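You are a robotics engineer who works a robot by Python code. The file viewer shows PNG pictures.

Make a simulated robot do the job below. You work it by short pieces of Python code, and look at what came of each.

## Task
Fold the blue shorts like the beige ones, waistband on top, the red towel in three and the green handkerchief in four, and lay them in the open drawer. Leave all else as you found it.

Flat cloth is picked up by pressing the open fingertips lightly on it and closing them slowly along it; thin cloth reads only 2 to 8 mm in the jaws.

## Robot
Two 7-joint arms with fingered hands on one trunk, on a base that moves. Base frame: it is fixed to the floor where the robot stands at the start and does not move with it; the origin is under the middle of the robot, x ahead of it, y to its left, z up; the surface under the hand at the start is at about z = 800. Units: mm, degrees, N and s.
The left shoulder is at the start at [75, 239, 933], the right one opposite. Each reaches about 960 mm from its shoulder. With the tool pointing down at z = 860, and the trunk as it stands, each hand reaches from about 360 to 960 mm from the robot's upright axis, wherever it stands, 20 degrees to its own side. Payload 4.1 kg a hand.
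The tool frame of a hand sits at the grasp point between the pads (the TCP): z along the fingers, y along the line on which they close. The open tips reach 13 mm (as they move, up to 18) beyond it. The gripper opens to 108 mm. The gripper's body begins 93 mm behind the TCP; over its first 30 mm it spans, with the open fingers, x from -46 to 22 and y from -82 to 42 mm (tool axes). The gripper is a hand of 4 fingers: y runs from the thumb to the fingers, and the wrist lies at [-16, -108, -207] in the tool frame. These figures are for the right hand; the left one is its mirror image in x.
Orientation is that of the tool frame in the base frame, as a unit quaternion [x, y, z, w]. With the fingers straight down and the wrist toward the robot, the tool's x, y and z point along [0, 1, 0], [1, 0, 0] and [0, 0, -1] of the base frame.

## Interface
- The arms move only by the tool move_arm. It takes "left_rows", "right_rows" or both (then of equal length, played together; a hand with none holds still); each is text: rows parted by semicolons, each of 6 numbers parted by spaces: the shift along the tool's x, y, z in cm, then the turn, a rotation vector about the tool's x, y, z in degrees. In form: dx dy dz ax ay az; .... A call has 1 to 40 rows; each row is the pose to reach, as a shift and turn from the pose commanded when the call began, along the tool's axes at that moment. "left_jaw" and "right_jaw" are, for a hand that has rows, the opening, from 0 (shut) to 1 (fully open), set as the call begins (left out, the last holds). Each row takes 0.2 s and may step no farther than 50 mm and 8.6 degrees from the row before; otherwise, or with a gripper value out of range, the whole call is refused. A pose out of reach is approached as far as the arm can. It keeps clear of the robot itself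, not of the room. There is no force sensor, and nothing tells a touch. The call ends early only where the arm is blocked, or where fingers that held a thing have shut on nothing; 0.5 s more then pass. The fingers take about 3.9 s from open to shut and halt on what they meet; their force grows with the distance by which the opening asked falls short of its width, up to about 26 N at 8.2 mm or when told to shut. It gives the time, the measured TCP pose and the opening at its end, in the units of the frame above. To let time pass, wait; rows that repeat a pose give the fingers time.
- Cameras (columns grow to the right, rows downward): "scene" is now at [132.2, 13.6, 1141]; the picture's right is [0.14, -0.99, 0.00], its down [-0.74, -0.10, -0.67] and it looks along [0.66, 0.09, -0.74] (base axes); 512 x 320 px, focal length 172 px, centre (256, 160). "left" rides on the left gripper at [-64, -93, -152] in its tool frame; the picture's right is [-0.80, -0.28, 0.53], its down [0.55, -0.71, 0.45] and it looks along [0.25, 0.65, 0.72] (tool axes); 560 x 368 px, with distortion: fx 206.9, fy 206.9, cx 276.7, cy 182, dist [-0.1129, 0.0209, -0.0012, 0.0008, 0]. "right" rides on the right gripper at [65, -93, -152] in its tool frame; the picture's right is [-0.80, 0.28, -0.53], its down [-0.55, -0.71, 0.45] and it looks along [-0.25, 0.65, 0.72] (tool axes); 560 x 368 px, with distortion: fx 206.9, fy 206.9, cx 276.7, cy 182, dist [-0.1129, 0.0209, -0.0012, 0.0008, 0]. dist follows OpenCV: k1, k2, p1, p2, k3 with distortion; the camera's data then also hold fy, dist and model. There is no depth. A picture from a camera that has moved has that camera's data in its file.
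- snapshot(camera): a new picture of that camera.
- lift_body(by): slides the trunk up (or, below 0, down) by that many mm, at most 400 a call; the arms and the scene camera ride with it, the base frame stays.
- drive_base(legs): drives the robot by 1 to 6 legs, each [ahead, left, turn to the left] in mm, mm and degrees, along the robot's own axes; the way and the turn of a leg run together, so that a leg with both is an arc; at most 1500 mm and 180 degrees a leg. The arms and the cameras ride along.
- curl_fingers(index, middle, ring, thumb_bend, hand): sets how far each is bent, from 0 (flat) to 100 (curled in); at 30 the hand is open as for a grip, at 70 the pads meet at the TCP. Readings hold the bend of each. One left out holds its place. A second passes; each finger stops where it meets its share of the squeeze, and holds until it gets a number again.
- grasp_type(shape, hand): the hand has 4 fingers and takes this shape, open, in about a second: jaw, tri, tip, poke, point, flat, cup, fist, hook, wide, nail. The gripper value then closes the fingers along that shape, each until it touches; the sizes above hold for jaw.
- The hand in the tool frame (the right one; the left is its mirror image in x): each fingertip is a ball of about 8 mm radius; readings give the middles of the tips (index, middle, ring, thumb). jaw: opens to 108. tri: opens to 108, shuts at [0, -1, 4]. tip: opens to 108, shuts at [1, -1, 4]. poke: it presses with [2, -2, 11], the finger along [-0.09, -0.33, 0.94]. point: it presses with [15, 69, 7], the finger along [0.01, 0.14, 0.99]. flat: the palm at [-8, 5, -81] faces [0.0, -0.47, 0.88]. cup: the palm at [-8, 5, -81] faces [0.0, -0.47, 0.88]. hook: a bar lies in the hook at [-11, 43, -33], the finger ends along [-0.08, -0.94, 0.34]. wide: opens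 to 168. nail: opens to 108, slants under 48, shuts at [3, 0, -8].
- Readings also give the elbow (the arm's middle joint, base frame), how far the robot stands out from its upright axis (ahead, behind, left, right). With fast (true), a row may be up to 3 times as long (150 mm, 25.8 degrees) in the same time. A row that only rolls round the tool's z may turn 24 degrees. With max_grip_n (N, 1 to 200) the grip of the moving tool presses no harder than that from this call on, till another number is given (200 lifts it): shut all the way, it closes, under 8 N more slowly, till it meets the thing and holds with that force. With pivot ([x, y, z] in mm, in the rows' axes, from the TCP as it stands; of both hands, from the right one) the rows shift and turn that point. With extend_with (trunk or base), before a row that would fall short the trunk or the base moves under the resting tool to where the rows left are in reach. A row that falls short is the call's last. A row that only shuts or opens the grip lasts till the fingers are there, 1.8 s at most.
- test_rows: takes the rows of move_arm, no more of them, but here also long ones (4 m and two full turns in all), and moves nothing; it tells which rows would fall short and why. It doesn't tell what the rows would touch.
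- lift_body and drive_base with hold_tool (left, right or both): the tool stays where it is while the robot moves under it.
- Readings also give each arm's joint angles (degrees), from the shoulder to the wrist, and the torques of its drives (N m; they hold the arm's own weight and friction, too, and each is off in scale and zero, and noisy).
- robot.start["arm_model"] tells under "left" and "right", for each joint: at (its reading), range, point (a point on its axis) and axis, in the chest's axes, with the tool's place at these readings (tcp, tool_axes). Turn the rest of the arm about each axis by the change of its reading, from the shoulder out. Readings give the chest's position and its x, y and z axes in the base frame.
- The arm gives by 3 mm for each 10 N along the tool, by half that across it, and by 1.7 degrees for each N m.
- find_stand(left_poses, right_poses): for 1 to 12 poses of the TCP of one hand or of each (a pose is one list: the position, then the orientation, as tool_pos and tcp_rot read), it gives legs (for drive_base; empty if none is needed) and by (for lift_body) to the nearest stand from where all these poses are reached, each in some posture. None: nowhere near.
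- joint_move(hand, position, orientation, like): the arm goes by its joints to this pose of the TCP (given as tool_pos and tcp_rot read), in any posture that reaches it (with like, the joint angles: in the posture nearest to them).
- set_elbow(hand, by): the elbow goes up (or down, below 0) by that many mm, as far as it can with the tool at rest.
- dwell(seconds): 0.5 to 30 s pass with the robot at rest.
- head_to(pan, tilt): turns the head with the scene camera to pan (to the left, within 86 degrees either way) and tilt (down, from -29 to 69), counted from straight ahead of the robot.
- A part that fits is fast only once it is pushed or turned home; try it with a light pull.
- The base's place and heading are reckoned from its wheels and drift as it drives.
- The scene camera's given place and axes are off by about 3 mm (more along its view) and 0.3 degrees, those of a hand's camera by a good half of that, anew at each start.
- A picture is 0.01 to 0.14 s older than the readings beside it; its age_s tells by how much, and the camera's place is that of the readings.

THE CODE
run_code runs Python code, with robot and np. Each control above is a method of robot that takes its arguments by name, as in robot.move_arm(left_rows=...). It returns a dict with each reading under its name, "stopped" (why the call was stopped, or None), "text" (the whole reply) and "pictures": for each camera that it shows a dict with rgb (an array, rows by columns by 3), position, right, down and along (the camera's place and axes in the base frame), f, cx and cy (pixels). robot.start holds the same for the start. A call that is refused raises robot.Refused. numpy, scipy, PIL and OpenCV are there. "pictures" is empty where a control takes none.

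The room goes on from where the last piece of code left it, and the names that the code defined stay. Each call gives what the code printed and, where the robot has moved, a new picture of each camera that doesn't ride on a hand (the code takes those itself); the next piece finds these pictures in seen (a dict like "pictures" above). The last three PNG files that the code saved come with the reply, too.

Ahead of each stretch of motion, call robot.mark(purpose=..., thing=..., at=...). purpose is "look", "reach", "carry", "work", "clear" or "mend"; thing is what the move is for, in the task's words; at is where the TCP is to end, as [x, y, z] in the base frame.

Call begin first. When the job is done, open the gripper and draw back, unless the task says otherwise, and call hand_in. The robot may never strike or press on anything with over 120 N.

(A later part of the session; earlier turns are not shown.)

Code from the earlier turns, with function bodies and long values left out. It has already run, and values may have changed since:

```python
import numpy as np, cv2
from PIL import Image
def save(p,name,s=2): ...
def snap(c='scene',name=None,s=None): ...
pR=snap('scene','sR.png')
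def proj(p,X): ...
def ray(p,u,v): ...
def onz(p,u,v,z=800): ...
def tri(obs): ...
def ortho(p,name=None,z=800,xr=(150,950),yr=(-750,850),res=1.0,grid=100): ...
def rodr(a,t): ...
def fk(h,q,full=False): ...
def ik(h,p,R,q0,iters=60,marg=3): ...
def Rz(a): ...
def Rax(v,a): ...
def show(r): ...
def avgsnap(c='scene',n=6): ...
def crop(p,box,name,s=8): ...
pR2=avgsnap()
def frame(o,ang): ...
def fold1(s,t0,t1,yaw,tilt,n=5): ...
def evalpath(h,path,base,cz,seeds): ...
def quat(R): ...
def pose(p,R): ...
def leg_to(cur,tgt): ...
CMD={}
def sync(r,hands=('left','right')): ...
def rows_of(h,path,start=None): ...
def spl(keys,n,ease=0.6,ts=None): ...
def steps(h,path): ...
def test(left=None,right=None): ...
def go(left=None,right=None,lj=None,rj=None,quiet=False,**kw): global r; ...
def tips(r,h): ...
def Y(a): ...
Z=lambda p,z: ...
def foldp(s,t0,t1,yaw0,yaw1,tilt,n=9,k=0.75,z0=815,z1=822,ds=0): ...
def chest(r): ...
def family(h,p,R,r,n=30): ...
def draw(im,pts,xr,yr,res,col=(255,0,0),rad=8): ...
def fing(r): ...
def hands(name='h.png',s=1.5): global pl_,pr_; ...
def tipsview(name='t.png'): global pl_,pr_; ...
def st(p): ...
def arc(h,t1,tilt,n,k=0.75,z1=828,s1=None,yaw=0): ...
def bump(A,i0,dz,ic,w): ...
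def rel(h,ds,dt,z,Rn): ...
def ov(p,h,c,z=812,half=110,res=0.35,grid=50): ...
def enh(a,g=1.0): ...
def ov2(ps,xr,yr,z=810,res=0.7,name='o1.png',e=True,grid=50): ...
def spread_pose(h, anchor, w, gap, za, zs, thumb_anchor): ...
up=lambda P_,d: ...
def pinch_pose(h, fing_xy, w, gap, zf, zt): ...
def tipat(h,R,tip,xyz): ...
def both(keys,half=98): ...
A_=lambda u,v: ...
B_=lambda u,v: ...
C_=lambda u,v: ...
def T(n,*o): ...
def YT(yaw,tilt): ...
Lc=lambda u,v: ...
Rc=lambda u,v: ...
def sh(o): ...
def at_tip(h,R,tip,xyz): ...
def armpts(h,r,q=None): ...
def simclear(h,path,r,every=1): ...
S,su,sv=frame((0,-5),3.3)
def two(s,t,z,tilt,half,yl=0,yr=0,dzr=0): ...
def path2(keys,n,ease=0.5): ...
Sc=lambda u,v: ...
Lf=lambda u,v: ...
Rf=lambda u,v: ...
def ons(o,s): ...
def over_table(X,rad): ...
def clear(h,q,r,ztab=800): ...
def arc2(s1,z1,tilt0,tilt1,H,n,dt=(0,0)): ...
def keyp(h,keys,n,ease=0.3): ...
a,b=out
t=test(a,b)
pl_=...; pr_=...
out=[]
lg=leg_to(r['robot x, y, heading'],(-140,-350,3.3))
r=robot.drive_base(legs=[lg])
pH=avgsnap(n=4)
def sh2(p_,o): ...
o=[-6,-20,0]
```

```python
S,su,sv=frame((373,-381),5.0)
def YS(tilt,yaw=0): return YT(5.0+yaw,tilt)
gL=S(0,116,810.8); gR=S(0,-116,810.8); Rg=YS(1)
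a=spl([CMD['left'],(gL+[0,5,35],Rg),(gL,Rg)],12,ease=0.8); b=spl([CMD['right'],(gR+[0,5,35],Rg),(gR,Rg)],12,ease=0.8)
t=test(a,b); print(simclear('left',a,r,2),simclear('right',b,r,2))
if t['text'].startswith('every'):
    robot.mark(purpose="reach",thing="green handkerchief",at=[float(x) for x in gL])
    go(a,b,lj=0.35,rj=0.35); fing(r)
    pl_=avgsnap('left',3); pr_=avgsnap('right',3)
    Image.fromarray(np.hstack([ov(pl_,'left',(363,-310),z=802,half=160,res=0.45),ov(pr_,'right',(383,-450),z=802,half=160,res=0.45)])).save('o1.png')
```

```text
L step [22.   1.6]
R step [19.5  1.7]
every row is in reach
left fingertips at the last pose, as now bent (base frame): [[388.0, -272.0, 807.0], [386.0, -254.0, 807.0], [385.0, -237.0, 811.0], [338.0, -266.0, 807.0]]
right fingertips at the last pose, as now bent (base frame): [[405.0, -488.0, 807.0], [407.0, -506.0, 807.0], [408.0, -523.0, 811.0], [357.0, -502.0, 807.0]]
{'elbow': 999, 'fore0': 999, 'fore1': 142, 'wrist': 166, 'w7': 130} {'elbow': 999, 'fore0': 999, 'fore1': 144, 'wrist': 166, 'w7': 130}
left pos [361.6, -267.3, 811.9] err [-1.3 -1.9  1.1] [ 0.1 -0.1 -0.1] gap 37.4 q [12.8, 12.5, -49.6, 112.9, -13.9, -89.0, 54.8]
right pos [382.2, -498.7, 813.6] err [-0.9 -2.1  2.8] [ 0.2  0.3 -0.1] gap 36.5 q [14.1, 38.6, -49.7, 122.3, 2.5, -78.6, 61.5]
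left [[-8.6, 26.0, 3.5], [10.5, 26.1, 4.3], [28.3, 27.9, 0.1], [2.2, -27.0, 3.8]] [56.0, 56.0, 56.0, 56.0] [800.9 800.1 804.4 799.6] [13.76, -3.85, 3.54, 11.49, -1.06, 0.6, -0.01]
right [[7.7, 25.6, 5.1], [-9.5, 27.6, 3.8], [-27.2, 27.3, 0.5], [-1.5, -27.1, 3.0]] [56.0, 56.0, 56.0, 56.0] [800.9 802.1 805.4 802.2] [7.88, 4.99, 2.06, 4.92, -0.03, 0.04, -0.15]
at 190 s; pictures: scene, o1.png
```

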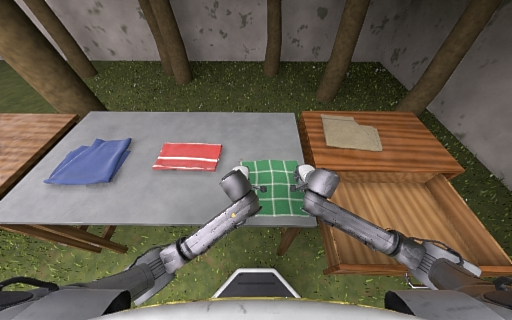

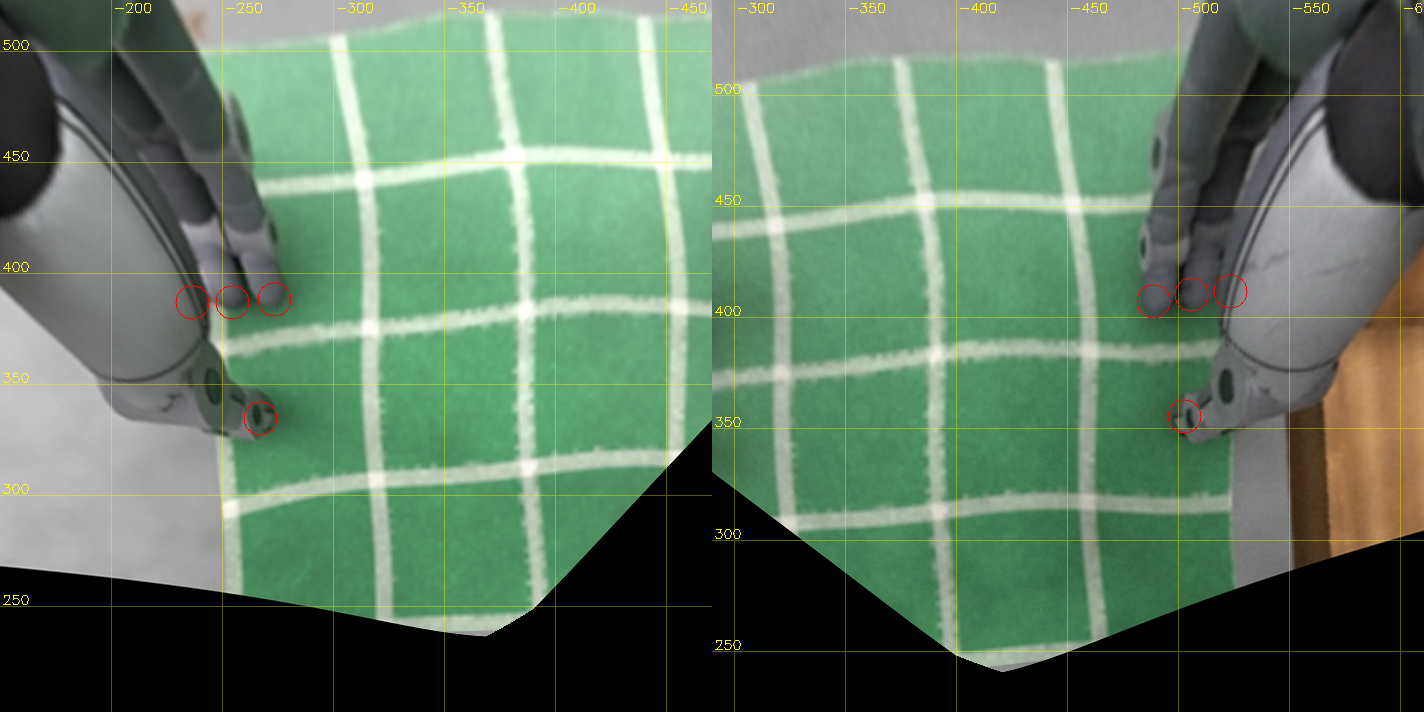

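```python
robot.mark(purpose="work",thing="green handkerchief",at=[float(x) for x in gL])
gL2=gL-[0,0,1.3]
go([(gL2,Rg)]*9,[(gR,Rg)]*9,lj=0,rj=0); fing(r); hands('h0.png')
def two(s,t,z,tilt,half,yl=0,yr=0,dzr=0):
    return (S(s,t+half,z),YS(tilt,yl)),(S(s,t-half,z+dzr),YS(tilt,yr))
a,b=path2([(4,1,835,1,116),(40,10,880,3,116.5),(150,32,940,8,117)],14)
go(a[:5],b[:5]); fing(r); hands()
```

```text
left pos [361.6, -267.5, 812.1] err [-1.3 -2.1  2.6] [ 0.1  0.  -0.1] gap 0.0 q [12.9, 12.5, -49.5, 112.9, -13.6, -89.2, 54.7]
right pos [382.7, -498.8, 814.3] err [-0.4 -2.2  3.5] [ 0.2 -0.  -0.1] gap 0.0 q [14.2, 38.6, -49.7, 122.2, 2.4, -78.6, 61.5]
left [[-9.2, 3.7, 4.1], [10.1, -0.3, 3.9], [27.5, 0.3, 0.1], [-1.0, -6.2, 3.9]] [70.0, 72.0, 72.0, 70.0] [800.  800.2 804.1 800.1] [12.28, -1.95, 2.49, 10.68, -0.98, 0.63, 0.01]
right [[8.1, 1.7, 4.2], [-7.2, 3.7, 4.4], [-26.9, -0.3, 1.4], [-0.3, -11.6, 4.4]] [70.0, 70.0, 72.0, 69.0] [802.2 801.9 804.8 801.7] [7.14, 4.8, 1.61, 4.85, 0.2, 0.0, -0.19]
left pos [390.0, -256.7, 869.3] err [ 0.1 -1.1  0.2] [ 0.1  0.  -0.1] gap 0.0 q [18.3, 12.3, -45.7, 116.9, -9.9, -95.7, 51.7]
right pos [409.4, -489.1, 868.7] err [-0.8 -1.7 -0.3] [0.2 0.  0.1] gap 0.0 q [20.1, 38.5, -47.6, 125.6, 7.0, -84.9, 61.0]
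left [[-9.2, 3.7, 4.1], [11.4, 3.0, 4.0], [26.5, 4.0, 0.0], [-0.8, -7.4, 4.1]] [69.0, 71.0, 71.0, 70.0] [857.4 857.4 861.5 856.9] [15.48, -2.72, 3.58, 12.14, -1.22, 0.89, -0.06]
right [[10.0, 2.2, 4.2], [-11.4, 1.6, 4.0], [-26.9, -0.3, 1.4], [0.9, -9.2, 3.8]] [70.0, 71.0, 72.0, 71.0] [856.6 856.7 859.2 856.5] [11.62, 4.56, 4.09, 6.96, -0.99, 0.53, -0.05]
at 195 s; pictures: scene, h0.png, h.png
```

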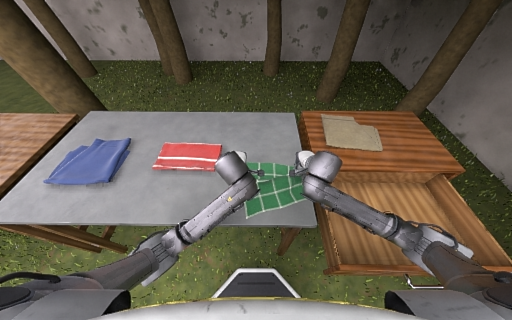

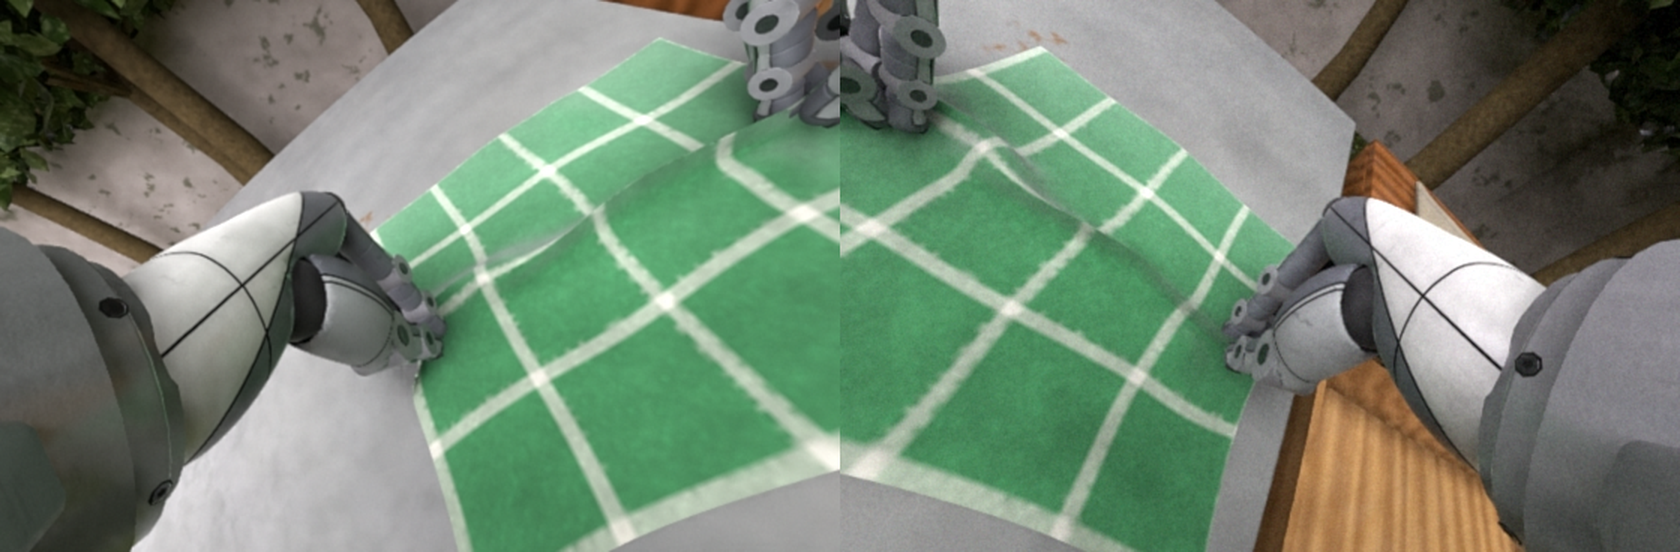

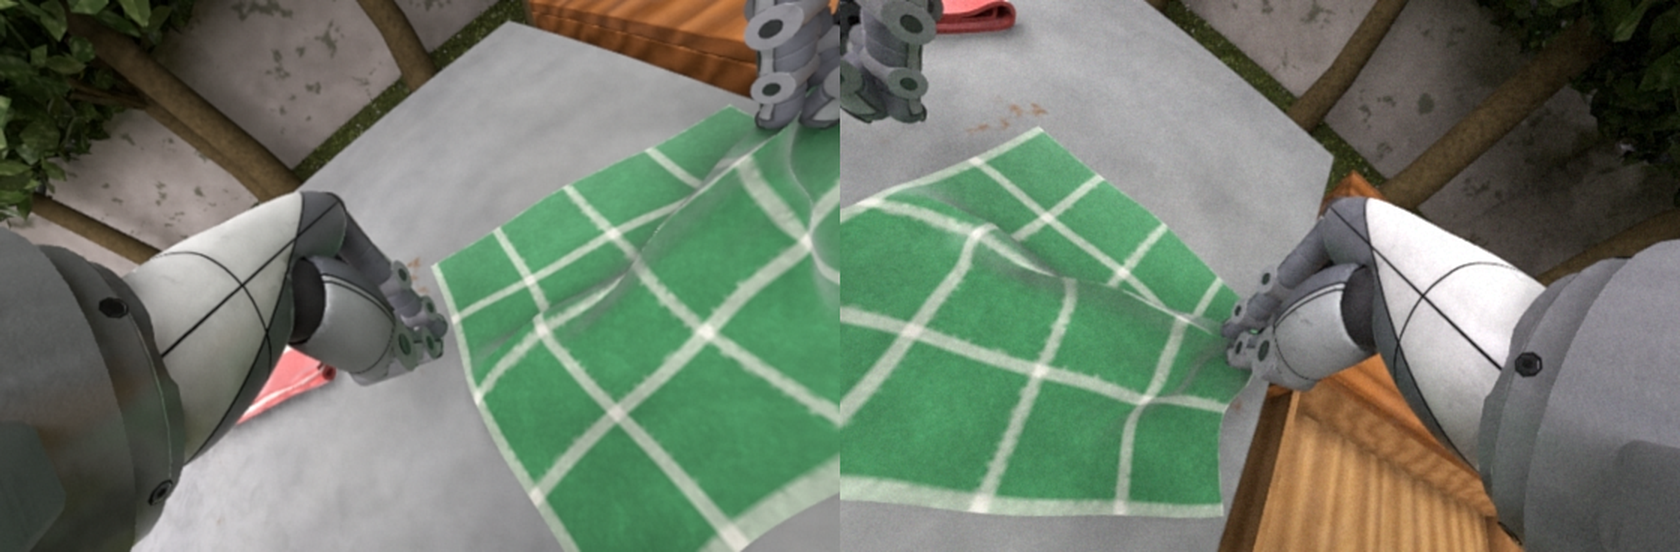

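```python
pl_=avgsnap('left',3); pr_=avgsnap('right',3); p=avgsnap(n=3)
ov2([p,pl_,pr_],(180,560),(-580,-190),z=802,e=False,res=0.68); tipsview()
```

```text
at 196 s; pictures: o1.png, t.png
```

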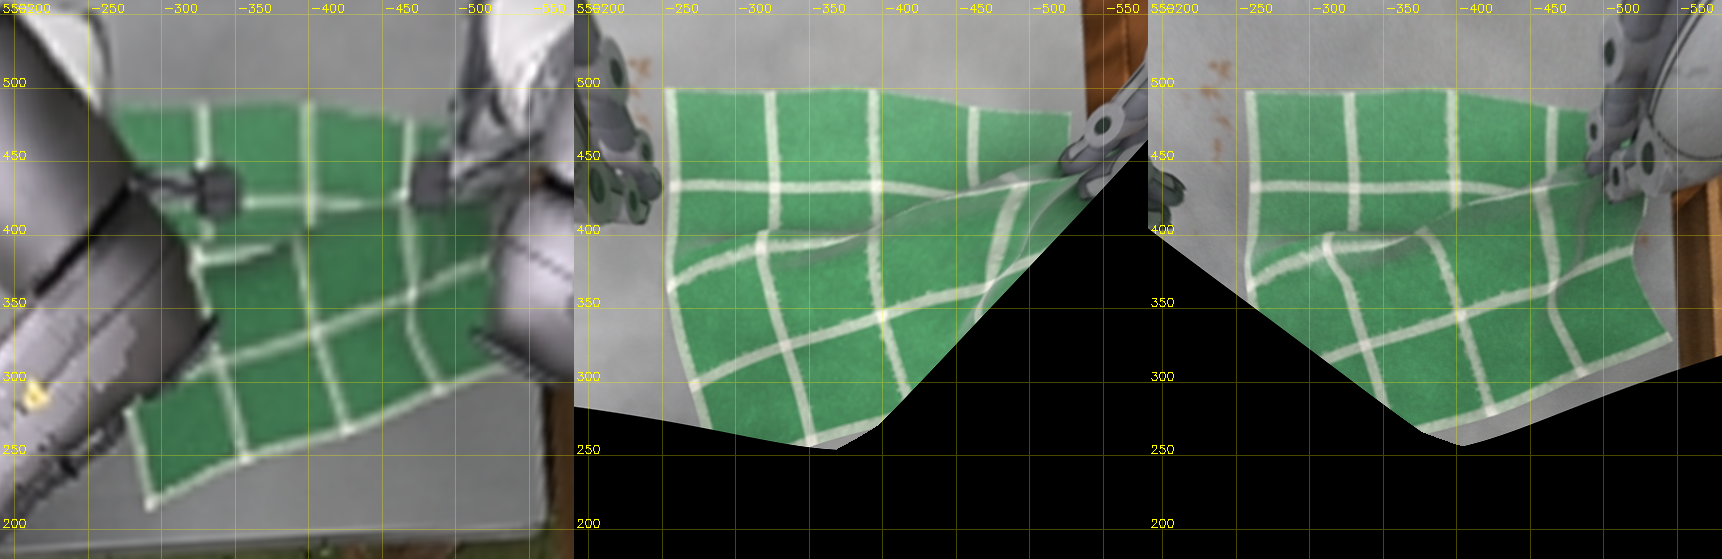

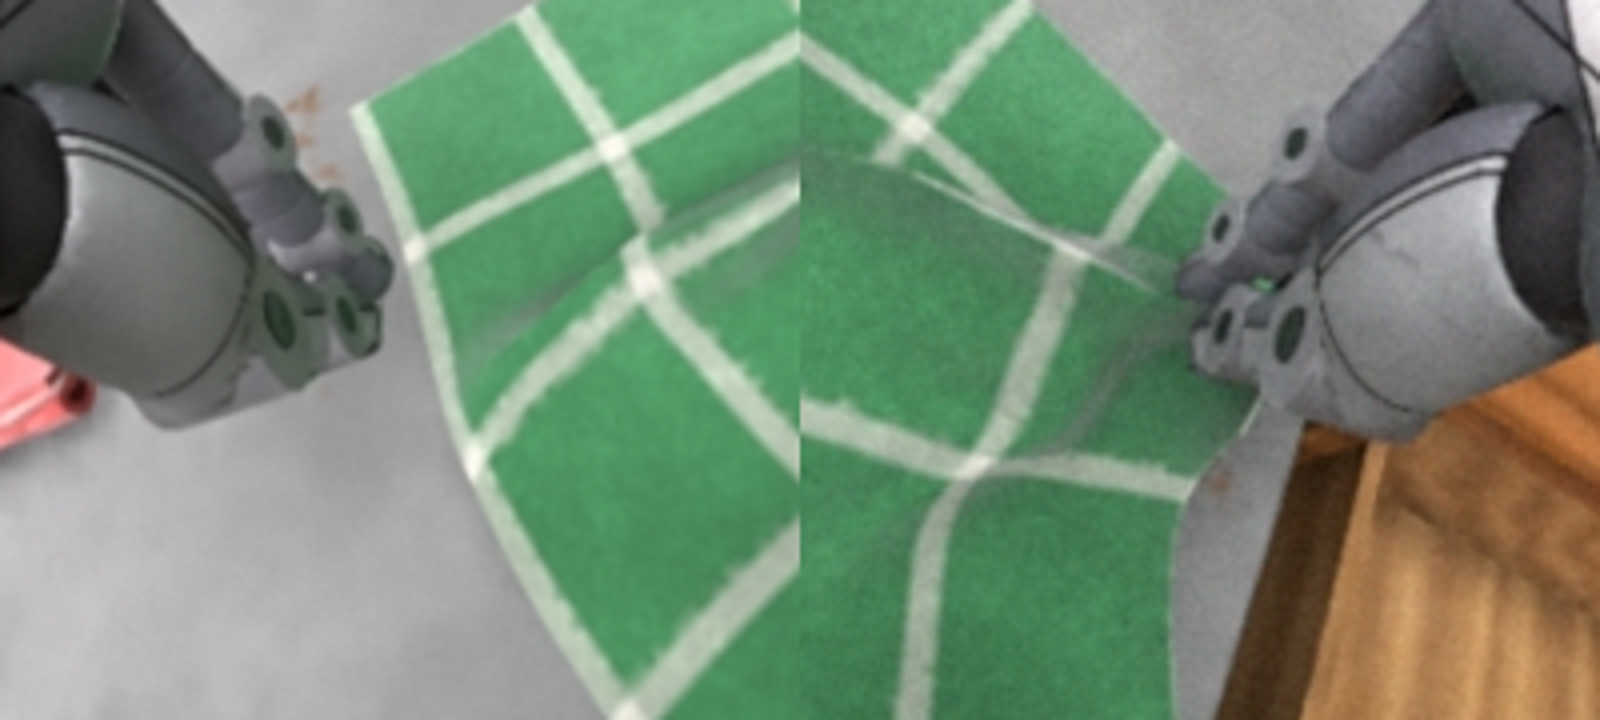

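```python
gL=np.array([372,-282,809.0]); Rg2=YT(10,1)
robot.mark(purpose="mend",thing="green handkerchief",at=[float(x) for x in gL])
a=spl([CMD['left'],(gL+[3,3,35],Rg2)],7,ease=0.5); a+=spl([a[-1],(gL,Rg2)],6,ease=1)
go(a,None,lj=0.56); fing(r); tipsview('t0.png')
go([(gL,Rg2)]*13,None,lj=0); fing(r); tipsview(); hands()
```

```text
left pos [372.0, -282.7, 811.1] err [ 0.  -0.7  2.1] [ 0.4  0.1 -0.1] gap 60.2 q [18.6, 13.6, -55.0, 109.9, -12.4, -93.4, 65.8]
left [[-8.4, 38.0, 4.2], [9.6, 37.8, 3.9], [28.7, 38.1, -0.6], [3.7, -38.4, 2.2]] [48.0, 48.0, 48.0, 48.0] [799.5 799.9 804.6 800.2] [12.74, -3.73, 2.81, 9.52, -0.26, 0.35, 0.02]
right [[11.0, 3.7, 4.1], [-10.3, 2.5, 4.9], [-26.9, -0.3, 1.4], [1.2, -7.3, 4.5]] [70.0, 71.0, 72.0, 70.0] [856.3 855.4 858.7 855.4] [12.71, 4.38, 4.09, 7.15, -0.92, 0.48, -0.09]
left pos [372.2, -283.4, 812.0] err [ 0.2 -1.4  3. ] [ 0.3 -0.2 -0. ] gap 0.0 q [18.6, 13.6, -55.0, 109.9, -12.6, -93.3, 65.8]
left [[-9.2, 0.6, 4.0], [11.5, 2.6, 5.0], [27.9, -0.1, 1.1], [0.5, -13.5, 4.3]] [71.0, 71.0, 72.0, 67.0] [800.  799.1 803.  799.4] [12.3, -1.72, 3.13, 8.32, -0.53, 0.02, -0.1]
right [[10.4, 2.4, 4.6], [-10.1, 2.4, 5.3], [-26.9, -0.3, 1.4], [1.2, -7.3, 4.5]] [70.0, 71.0, 72.0, 70.0] [855.9 855.2 858.9 855.6] [12.12, 4.77, 4.25, 7.13, -0.96, 0.46, -0.09]
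at 204 s; pictures: scene, t0.png, t.png, h.png
```

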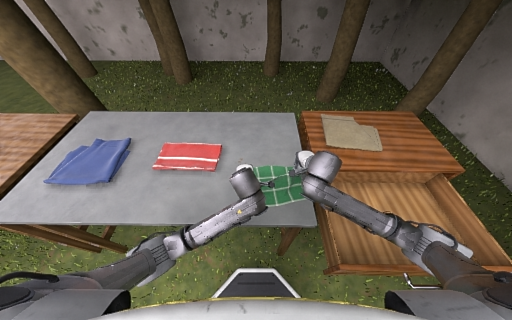

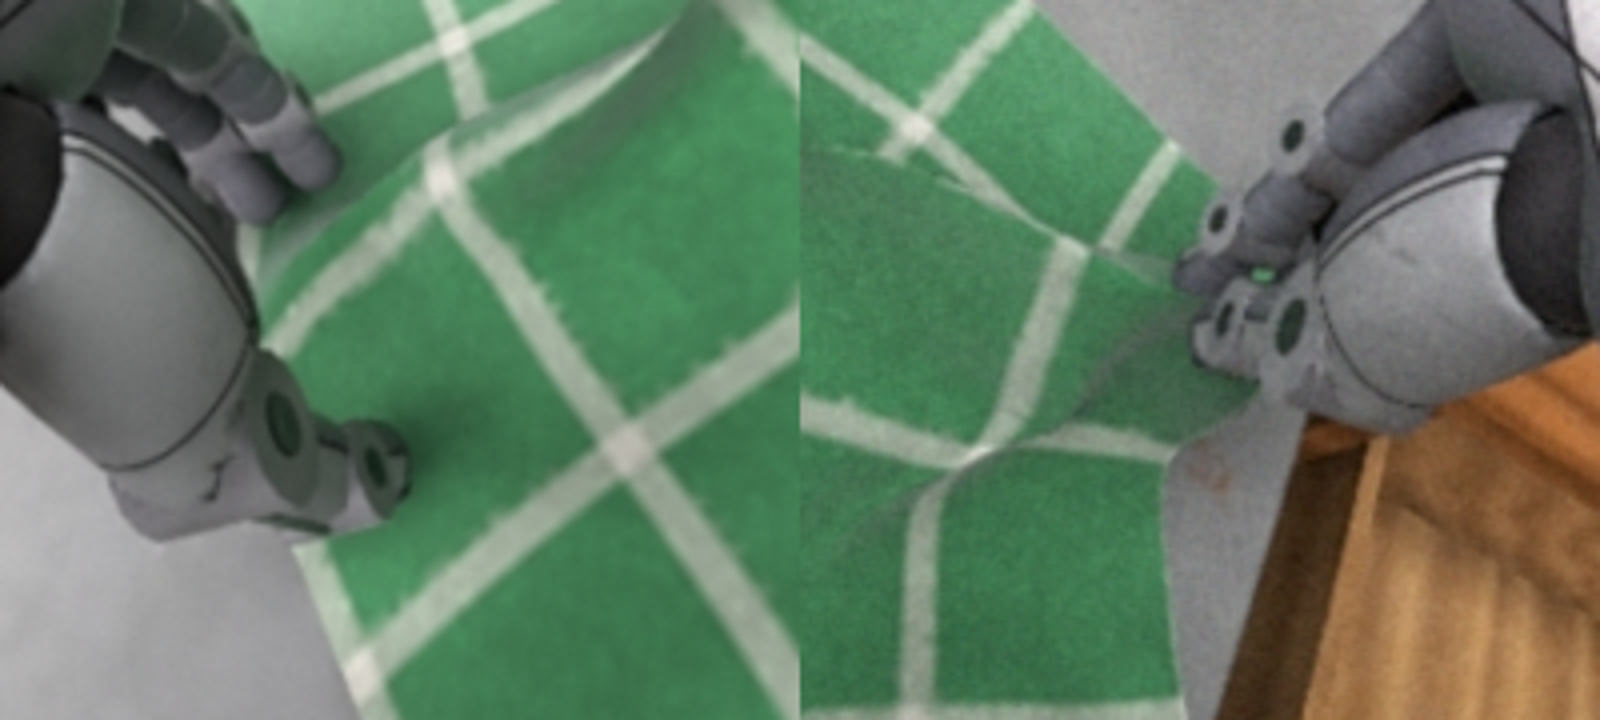

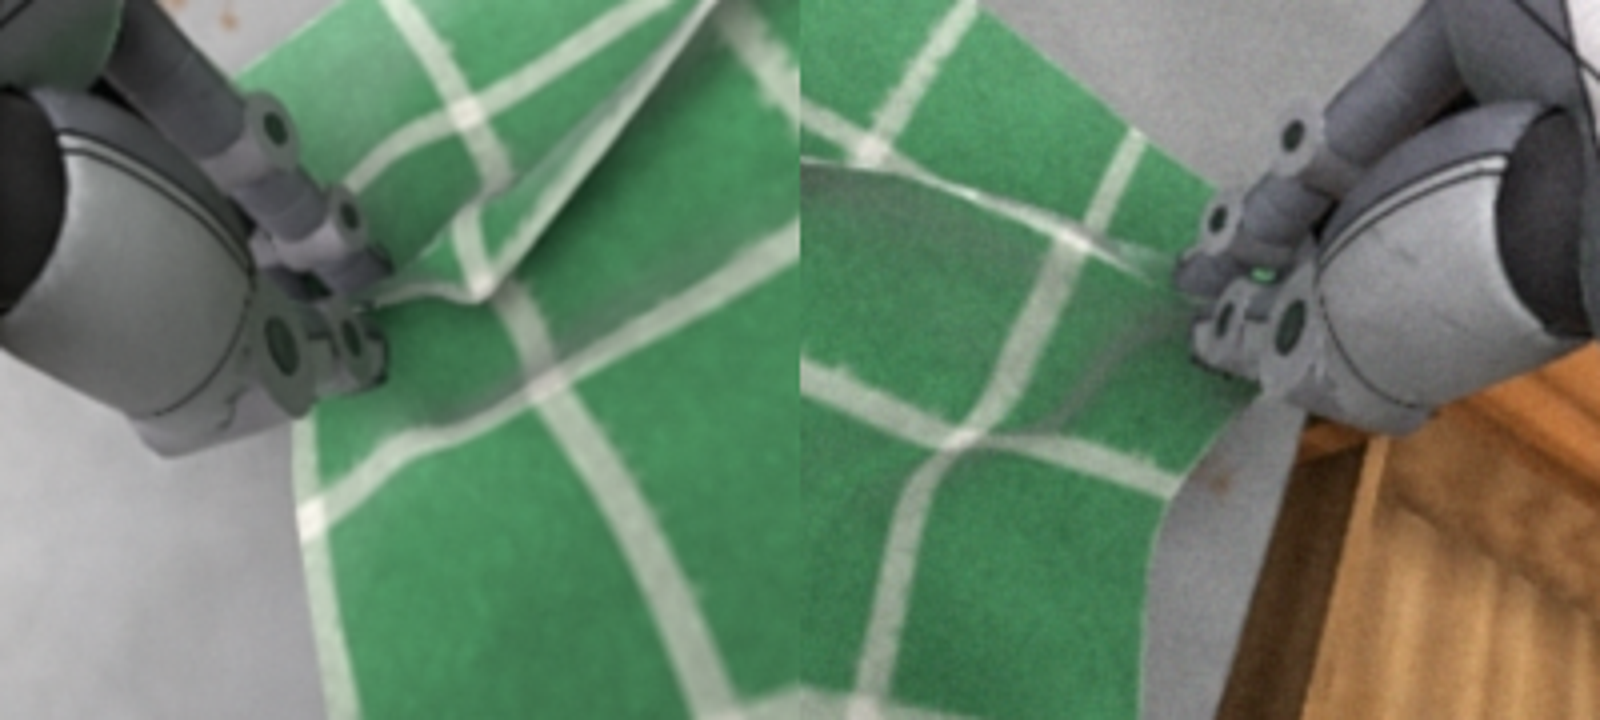

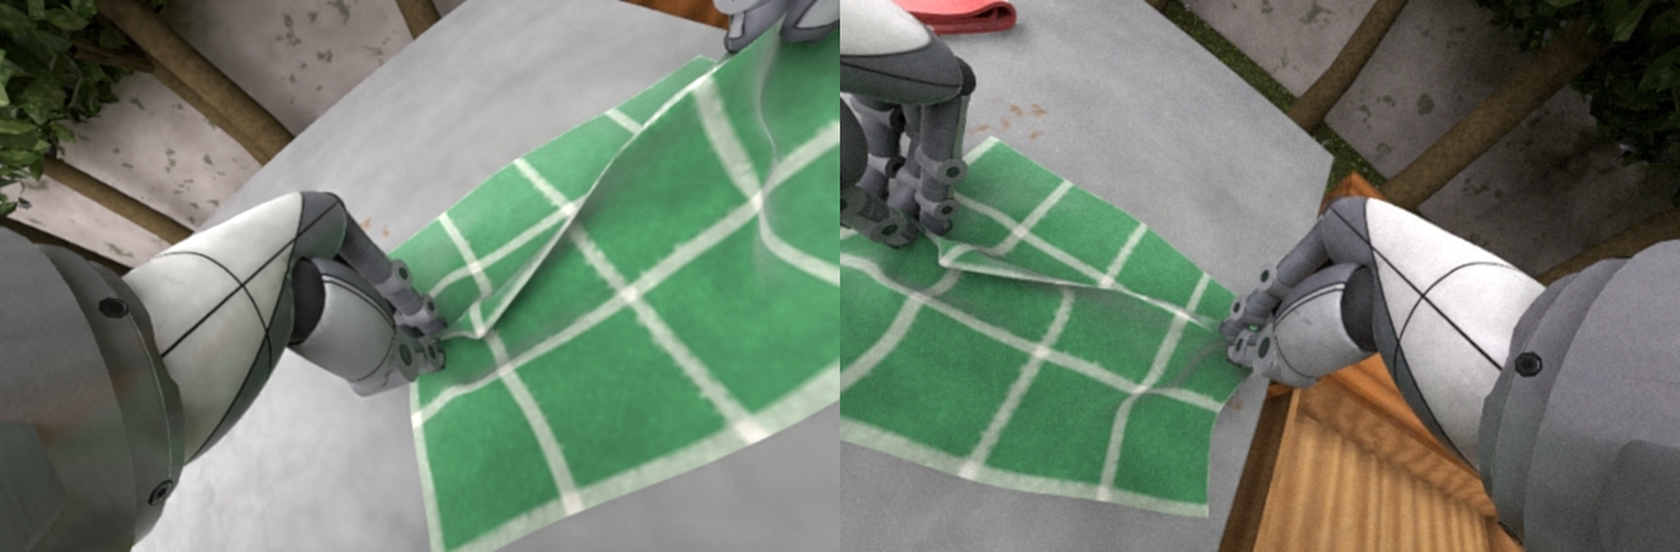

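```python
robot.mark(purpose="work",thing="green handkerchief",at=[float(x) for x in S(150,141,945)])
a,b=path2([(30,2,870,2,109,0,0,12),(80,18,912,4,111),(150,32,945,8,112)],15)
go(a[:5],b[:5]); hands('h0.png')
g=cv2.cvtColor(pl_['rgb'],cv2.COLOR_RGB2HSV)
```

```text
left pos [391.5, -269.7, 867.0] err [ 0.1 -0.8  0.1] [0.3 0.1 0.1] gap 0.0 q [22.9, 15.8, -51.3, 116.2, -6.5, -97.2, 59.7]
right pos [411.1, -486.4, 879.8] err [-0.9 -1.2 -1.1] [ 0.2 -0.2  0. ] gap 0.0 q [21.2, 38.3, -47.1, 126.5, 8.0, -86.8, 60.9]
at 206 s; pictures: scene, h0.png
```

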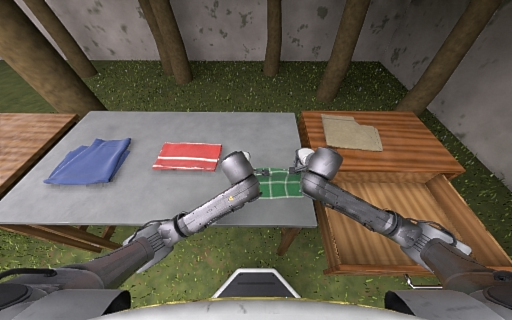

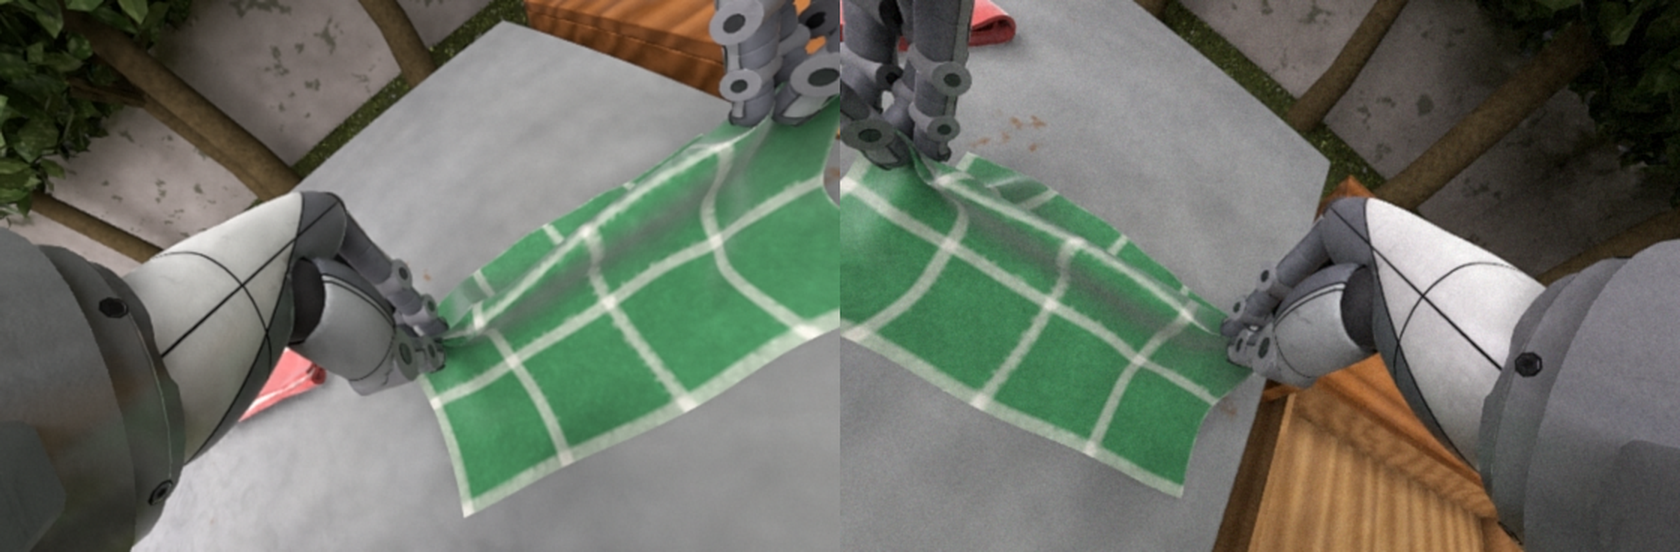

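```python
a,b=path2([(85,18,908,4,111,0,0,12),(150,32,936,8,112,0,0,12)],10)
go(a,b); hands()
p=avgsnap(n=3); crop(p,(220,120,340,220),'c1.png',8)
```

```text
left pos [510.0, -225.5, 935.9] err [ 0.1 -1.  -0.1] [ 0.3 -0.1 -0. ] gap 0.0 q [34.1, 19.2, -41.9, 107.9, 1.4, -90.2, 54.3]
right pos [528.0, -449.0, 947.9] err [-1.4 -1.4 -0.1] [0.  0.1 0.1] gap 0.0 q [36.2, 33.4, -44.4, 113.1, 13.0, -84.6, 58.0]
at 210 s; pictures: scene, h.png, c1.png
```

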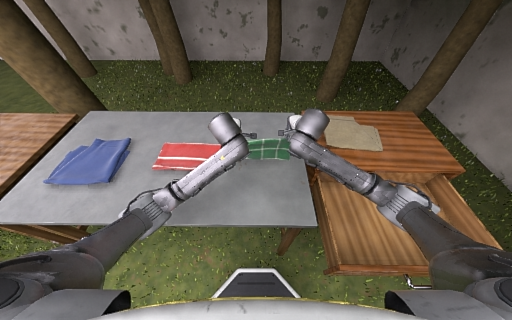

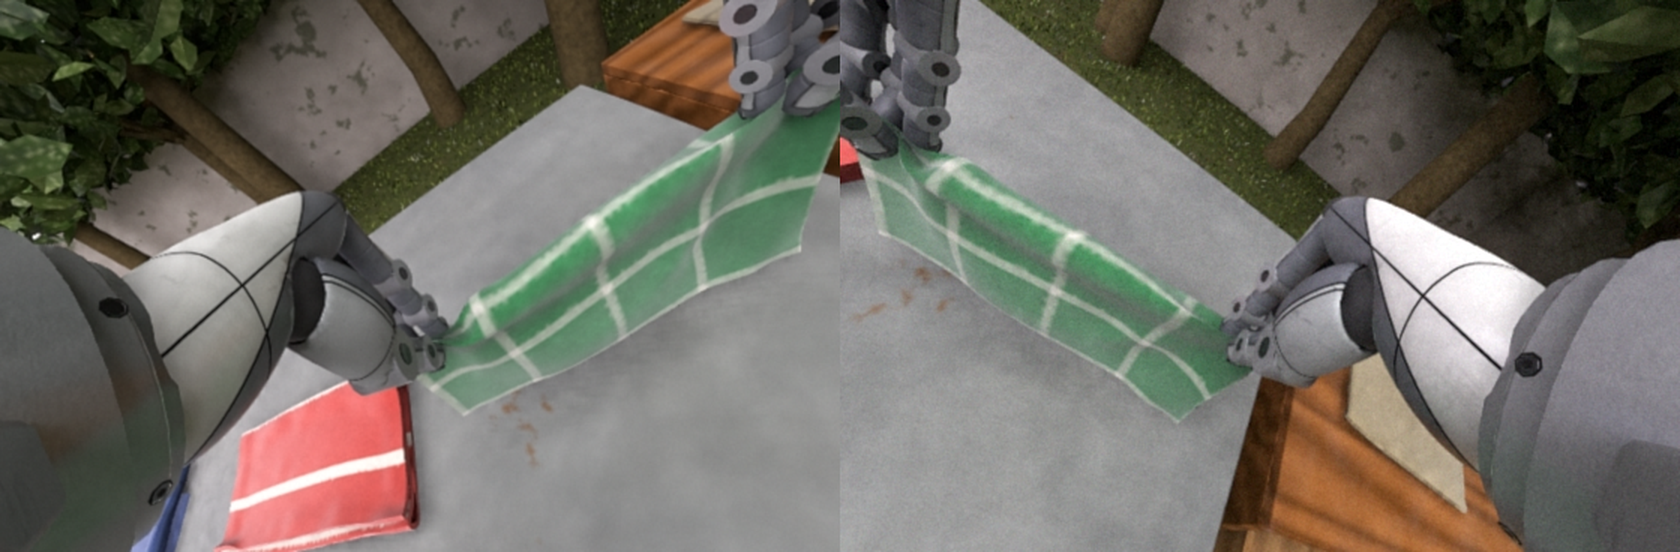

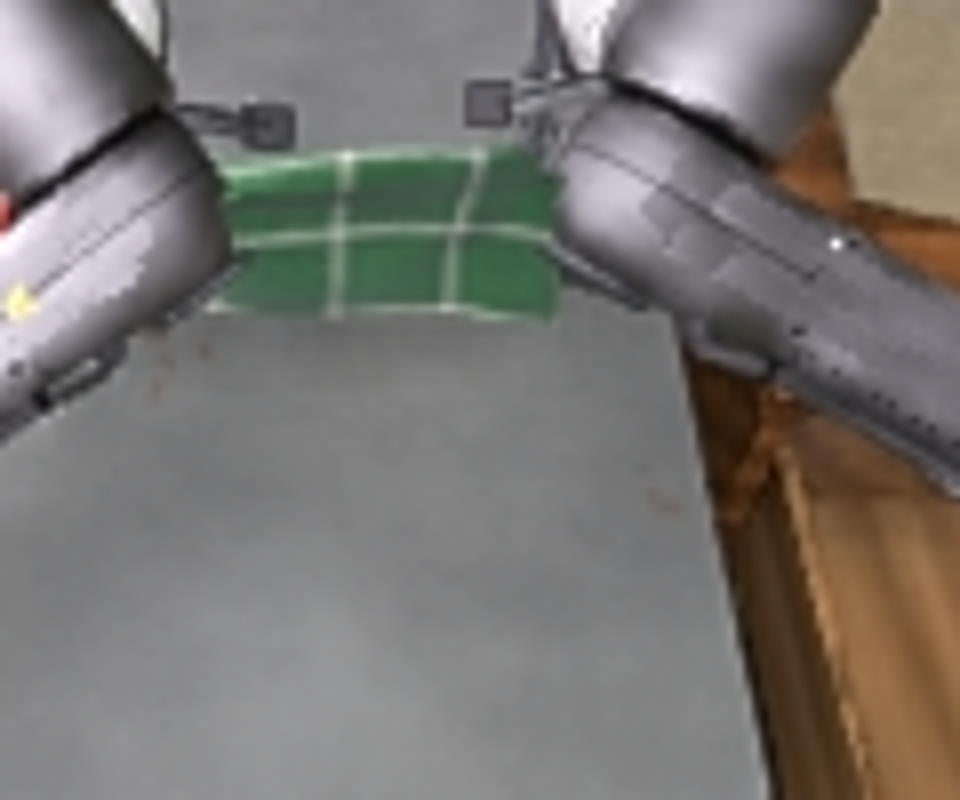

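```python
for nm,o in [('L',[Lf(463,415),Rf(880,232)]),('R',[Lf(800,250),Rf(1180,422)]),('M',[Lf(625,336),Rf(1043,333)]),('topM',[Lf(592,222),Rf(1070,238)]),('topL',[Lf(478,303),Rf(948,170)]),('topR',[Lf(727,142),Rf(1190,303)])]:
    X=T(nm,*o); print('   s,t',np.round(st(X)))
```

```text
L [ 508. -183.  806.] 1.0
   s,t [151. 185.]
R [ 517. -472.  805.] 1.6
   s,t [ 136. -103.]
M [ 511. -334.  820.] 1.0
   s,t [141.  34.]
topM [ 513. -337.  945.] 1.7
   s,t [144.  32.]
topL [ 505. -268.  941.] 3.2
   s,t [142. 101.]
topR [ 520. -408.  945.] 3.4
   s,t [144. -40.]
at 210 s; pictures: none, as the robot has not moved
```

```python
a,b=path2([(120,32,922,12,112,0,0,10),(55,32,878,22,112,0,0,6),(-15,32,823,30,112,0,0,0)],14)
t=test(a,b); c1,c2=simclear('left',a,r,1),simclear('right',b,r,1); print(c1,c2)
if t['text'].startswith('every') and min(*c1.values(),*c2.values())>5:
    robot.mark(purpose="work",thing="green handkerchief",at=[float(x) for x in a[-1][0]])
    go(a,b); hands()
    p=avgsnap(n=3); pl_=avgsnap('left',3); pr_=avgsnap('right',3)
    ov2([p,pl_,pr_],(280,560),(-540,-160),z=803,e=False,res=0.68)
```

```text
L step [18.5  2.3]
R step [19.   2.3]
every row is in reach
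left fingertips at the last pose, as now bent (base frame): [[349.0, -248.0, 820.0], [349.0, -228.0, 820.0], [343.0, -213.0, 822.0], [336.0, -240.0, 813.0]]
right fingertips at the last pose, as now bent (base frame): [[367.0, -452.0, 821.0], [369.0, -473.0, 820.0], [367.0, -490.0, 822.0], [359.0, -463.0, 816.0]]
{'elbow': 65, 'fore0': 78, 'fore1': 42, 'wrist': 98, 'w7': 85} {'elbow': 81, 'fore0': 75, 'fore1': 41, 'wrist': 98, 'w7': 85}
left pos [345.1, -239.4, 823.0] err [-0.4 -0.5  0. ] [ 0.1  0.1 -0. ] gap 0.0 q [4.8, 24.3, -60.7, 112.2, -48.4, -69.3, 77.5]
right pos [364.4, -463.7, 822.9] err [-0.6 -1.7 -0.1] [ 0. -0. -0.] gap 0.0 q [2.5, 35.0, -56.4, 116.0, -44.6, -60.5, 79.8]
at 214 s; pictures: scene, h.png, o1.png
```

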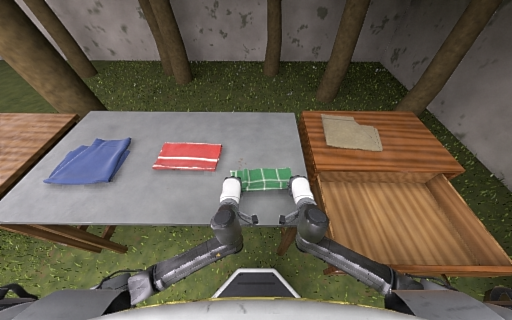

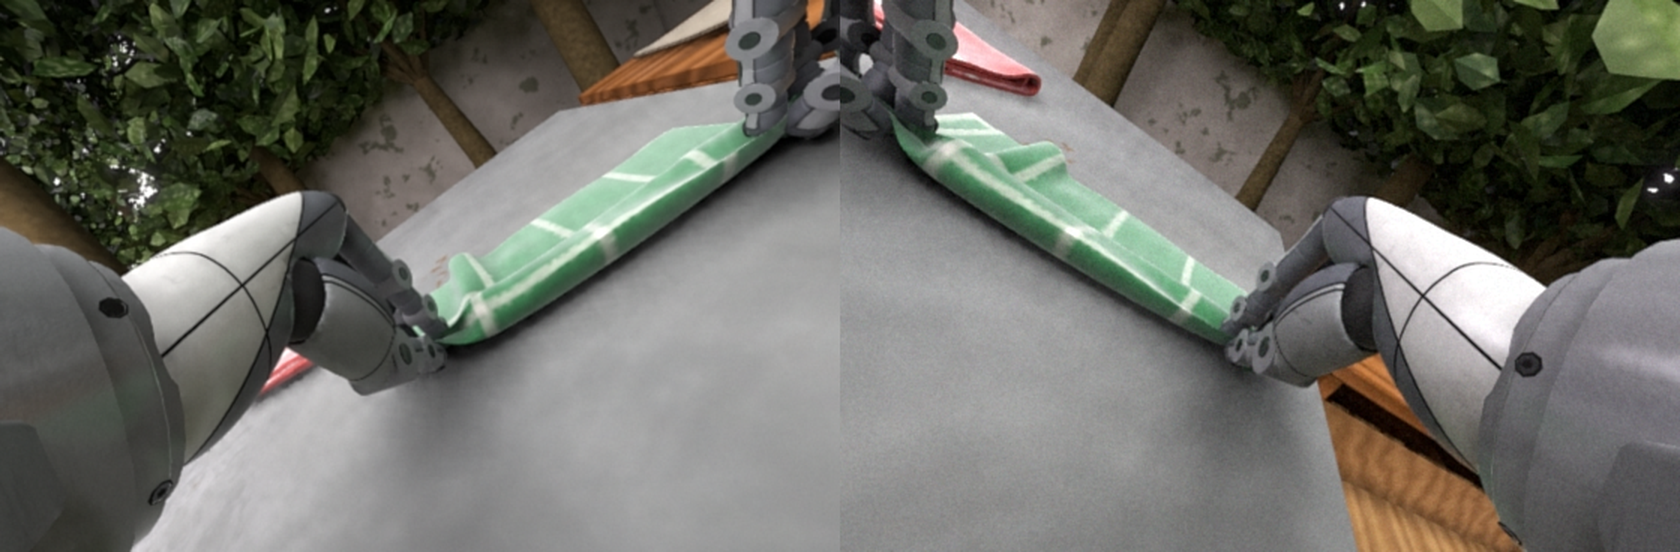

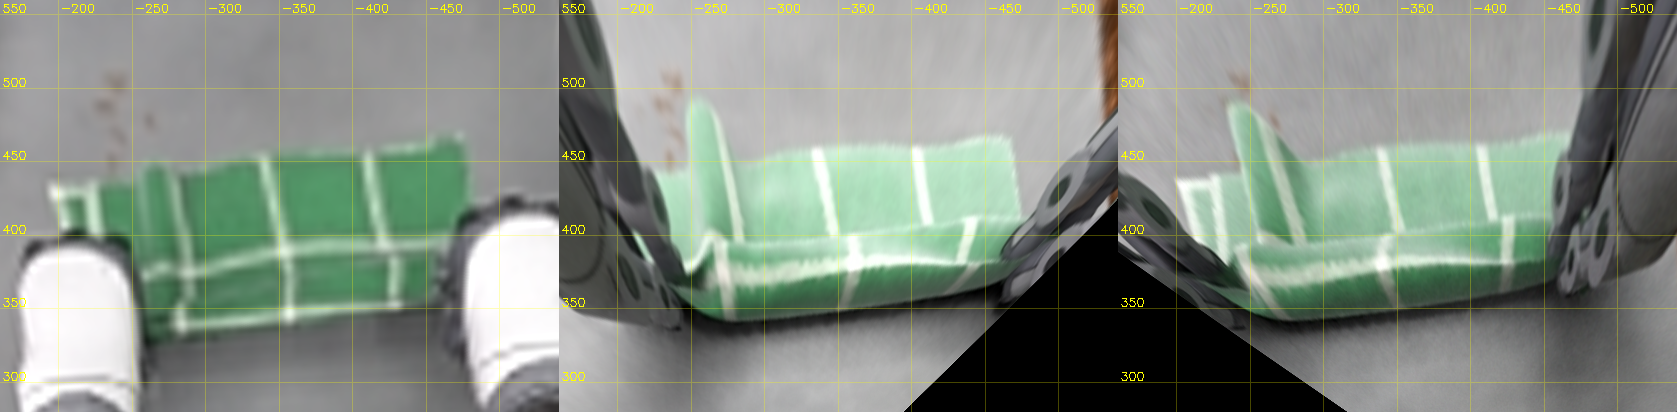

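```python
out=[]
for sg in (1,-1):
    h='left' if sg>0 else 'right'
    K=[(S(s,32+sg*t_,z),YS(tl)) for s,t_,z,tl in [(-32,113,823,12),(-75,114,822,4),(-80,114,875,10)]]
    out.append(spl([CMD[h],K[0]],5,ease=0)+spl([K[0],K[1]],5,ease=0)+spl([K[1],K[2]],5,ease=0.5))
a,b=out
t=test(a,b)
if t['text'].startswith('every'):
    robot.mark(purpose="clear",thing="green handkerchief",at=[float(x) for x in a[-1][0]])
    go(a,b,lj=0.27,rj=0.27); hands()
    p=avgsnap(n=3); pl_=avgsnap('left',3); pr_=avgsnap('right',3)
    ov2([p,pl_,pr_],(280,560),(-540,-160),z=803,e=False,res=0.68)
```

```text
L step [13.5  3.6]
R step [13.5  3.6]
every row is in reach
left fingertips at the last pose, as now bent (base frame): [[283.0, -252.0, 871.0], [283.0, -232.0, 870.0], [278.0, -217.0, 874.0], [268.0, -245.0, 869.0]]
right fingertips at the last pose, as now bent (base frame): [[301.0, -460.0, 871.0], [303.0, -481.0, 870.0], [302.0, -498.0, 874.0], [292.0, -471.0, 870.0]]
left pos [280.0, -243.3, 874.2] err [-0.6 -0.8 -0.8] [ 0.4 -0.1 -0. ] gap 28.8 q [7.1, 20.6, -60.0, 132.0, -26.9, -96.0, 59.1]
right pos [299.4, -471.2, 875.5] err [-1.1 -1.5  0.5] [ 0.2 -0.2  0.1] gap 29.8 q [6.9, 36.7, -57.1, 138.2, -17.6, -88.0, 63.9]
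at 218 s; pictures: scene, h.png, o1.png
```

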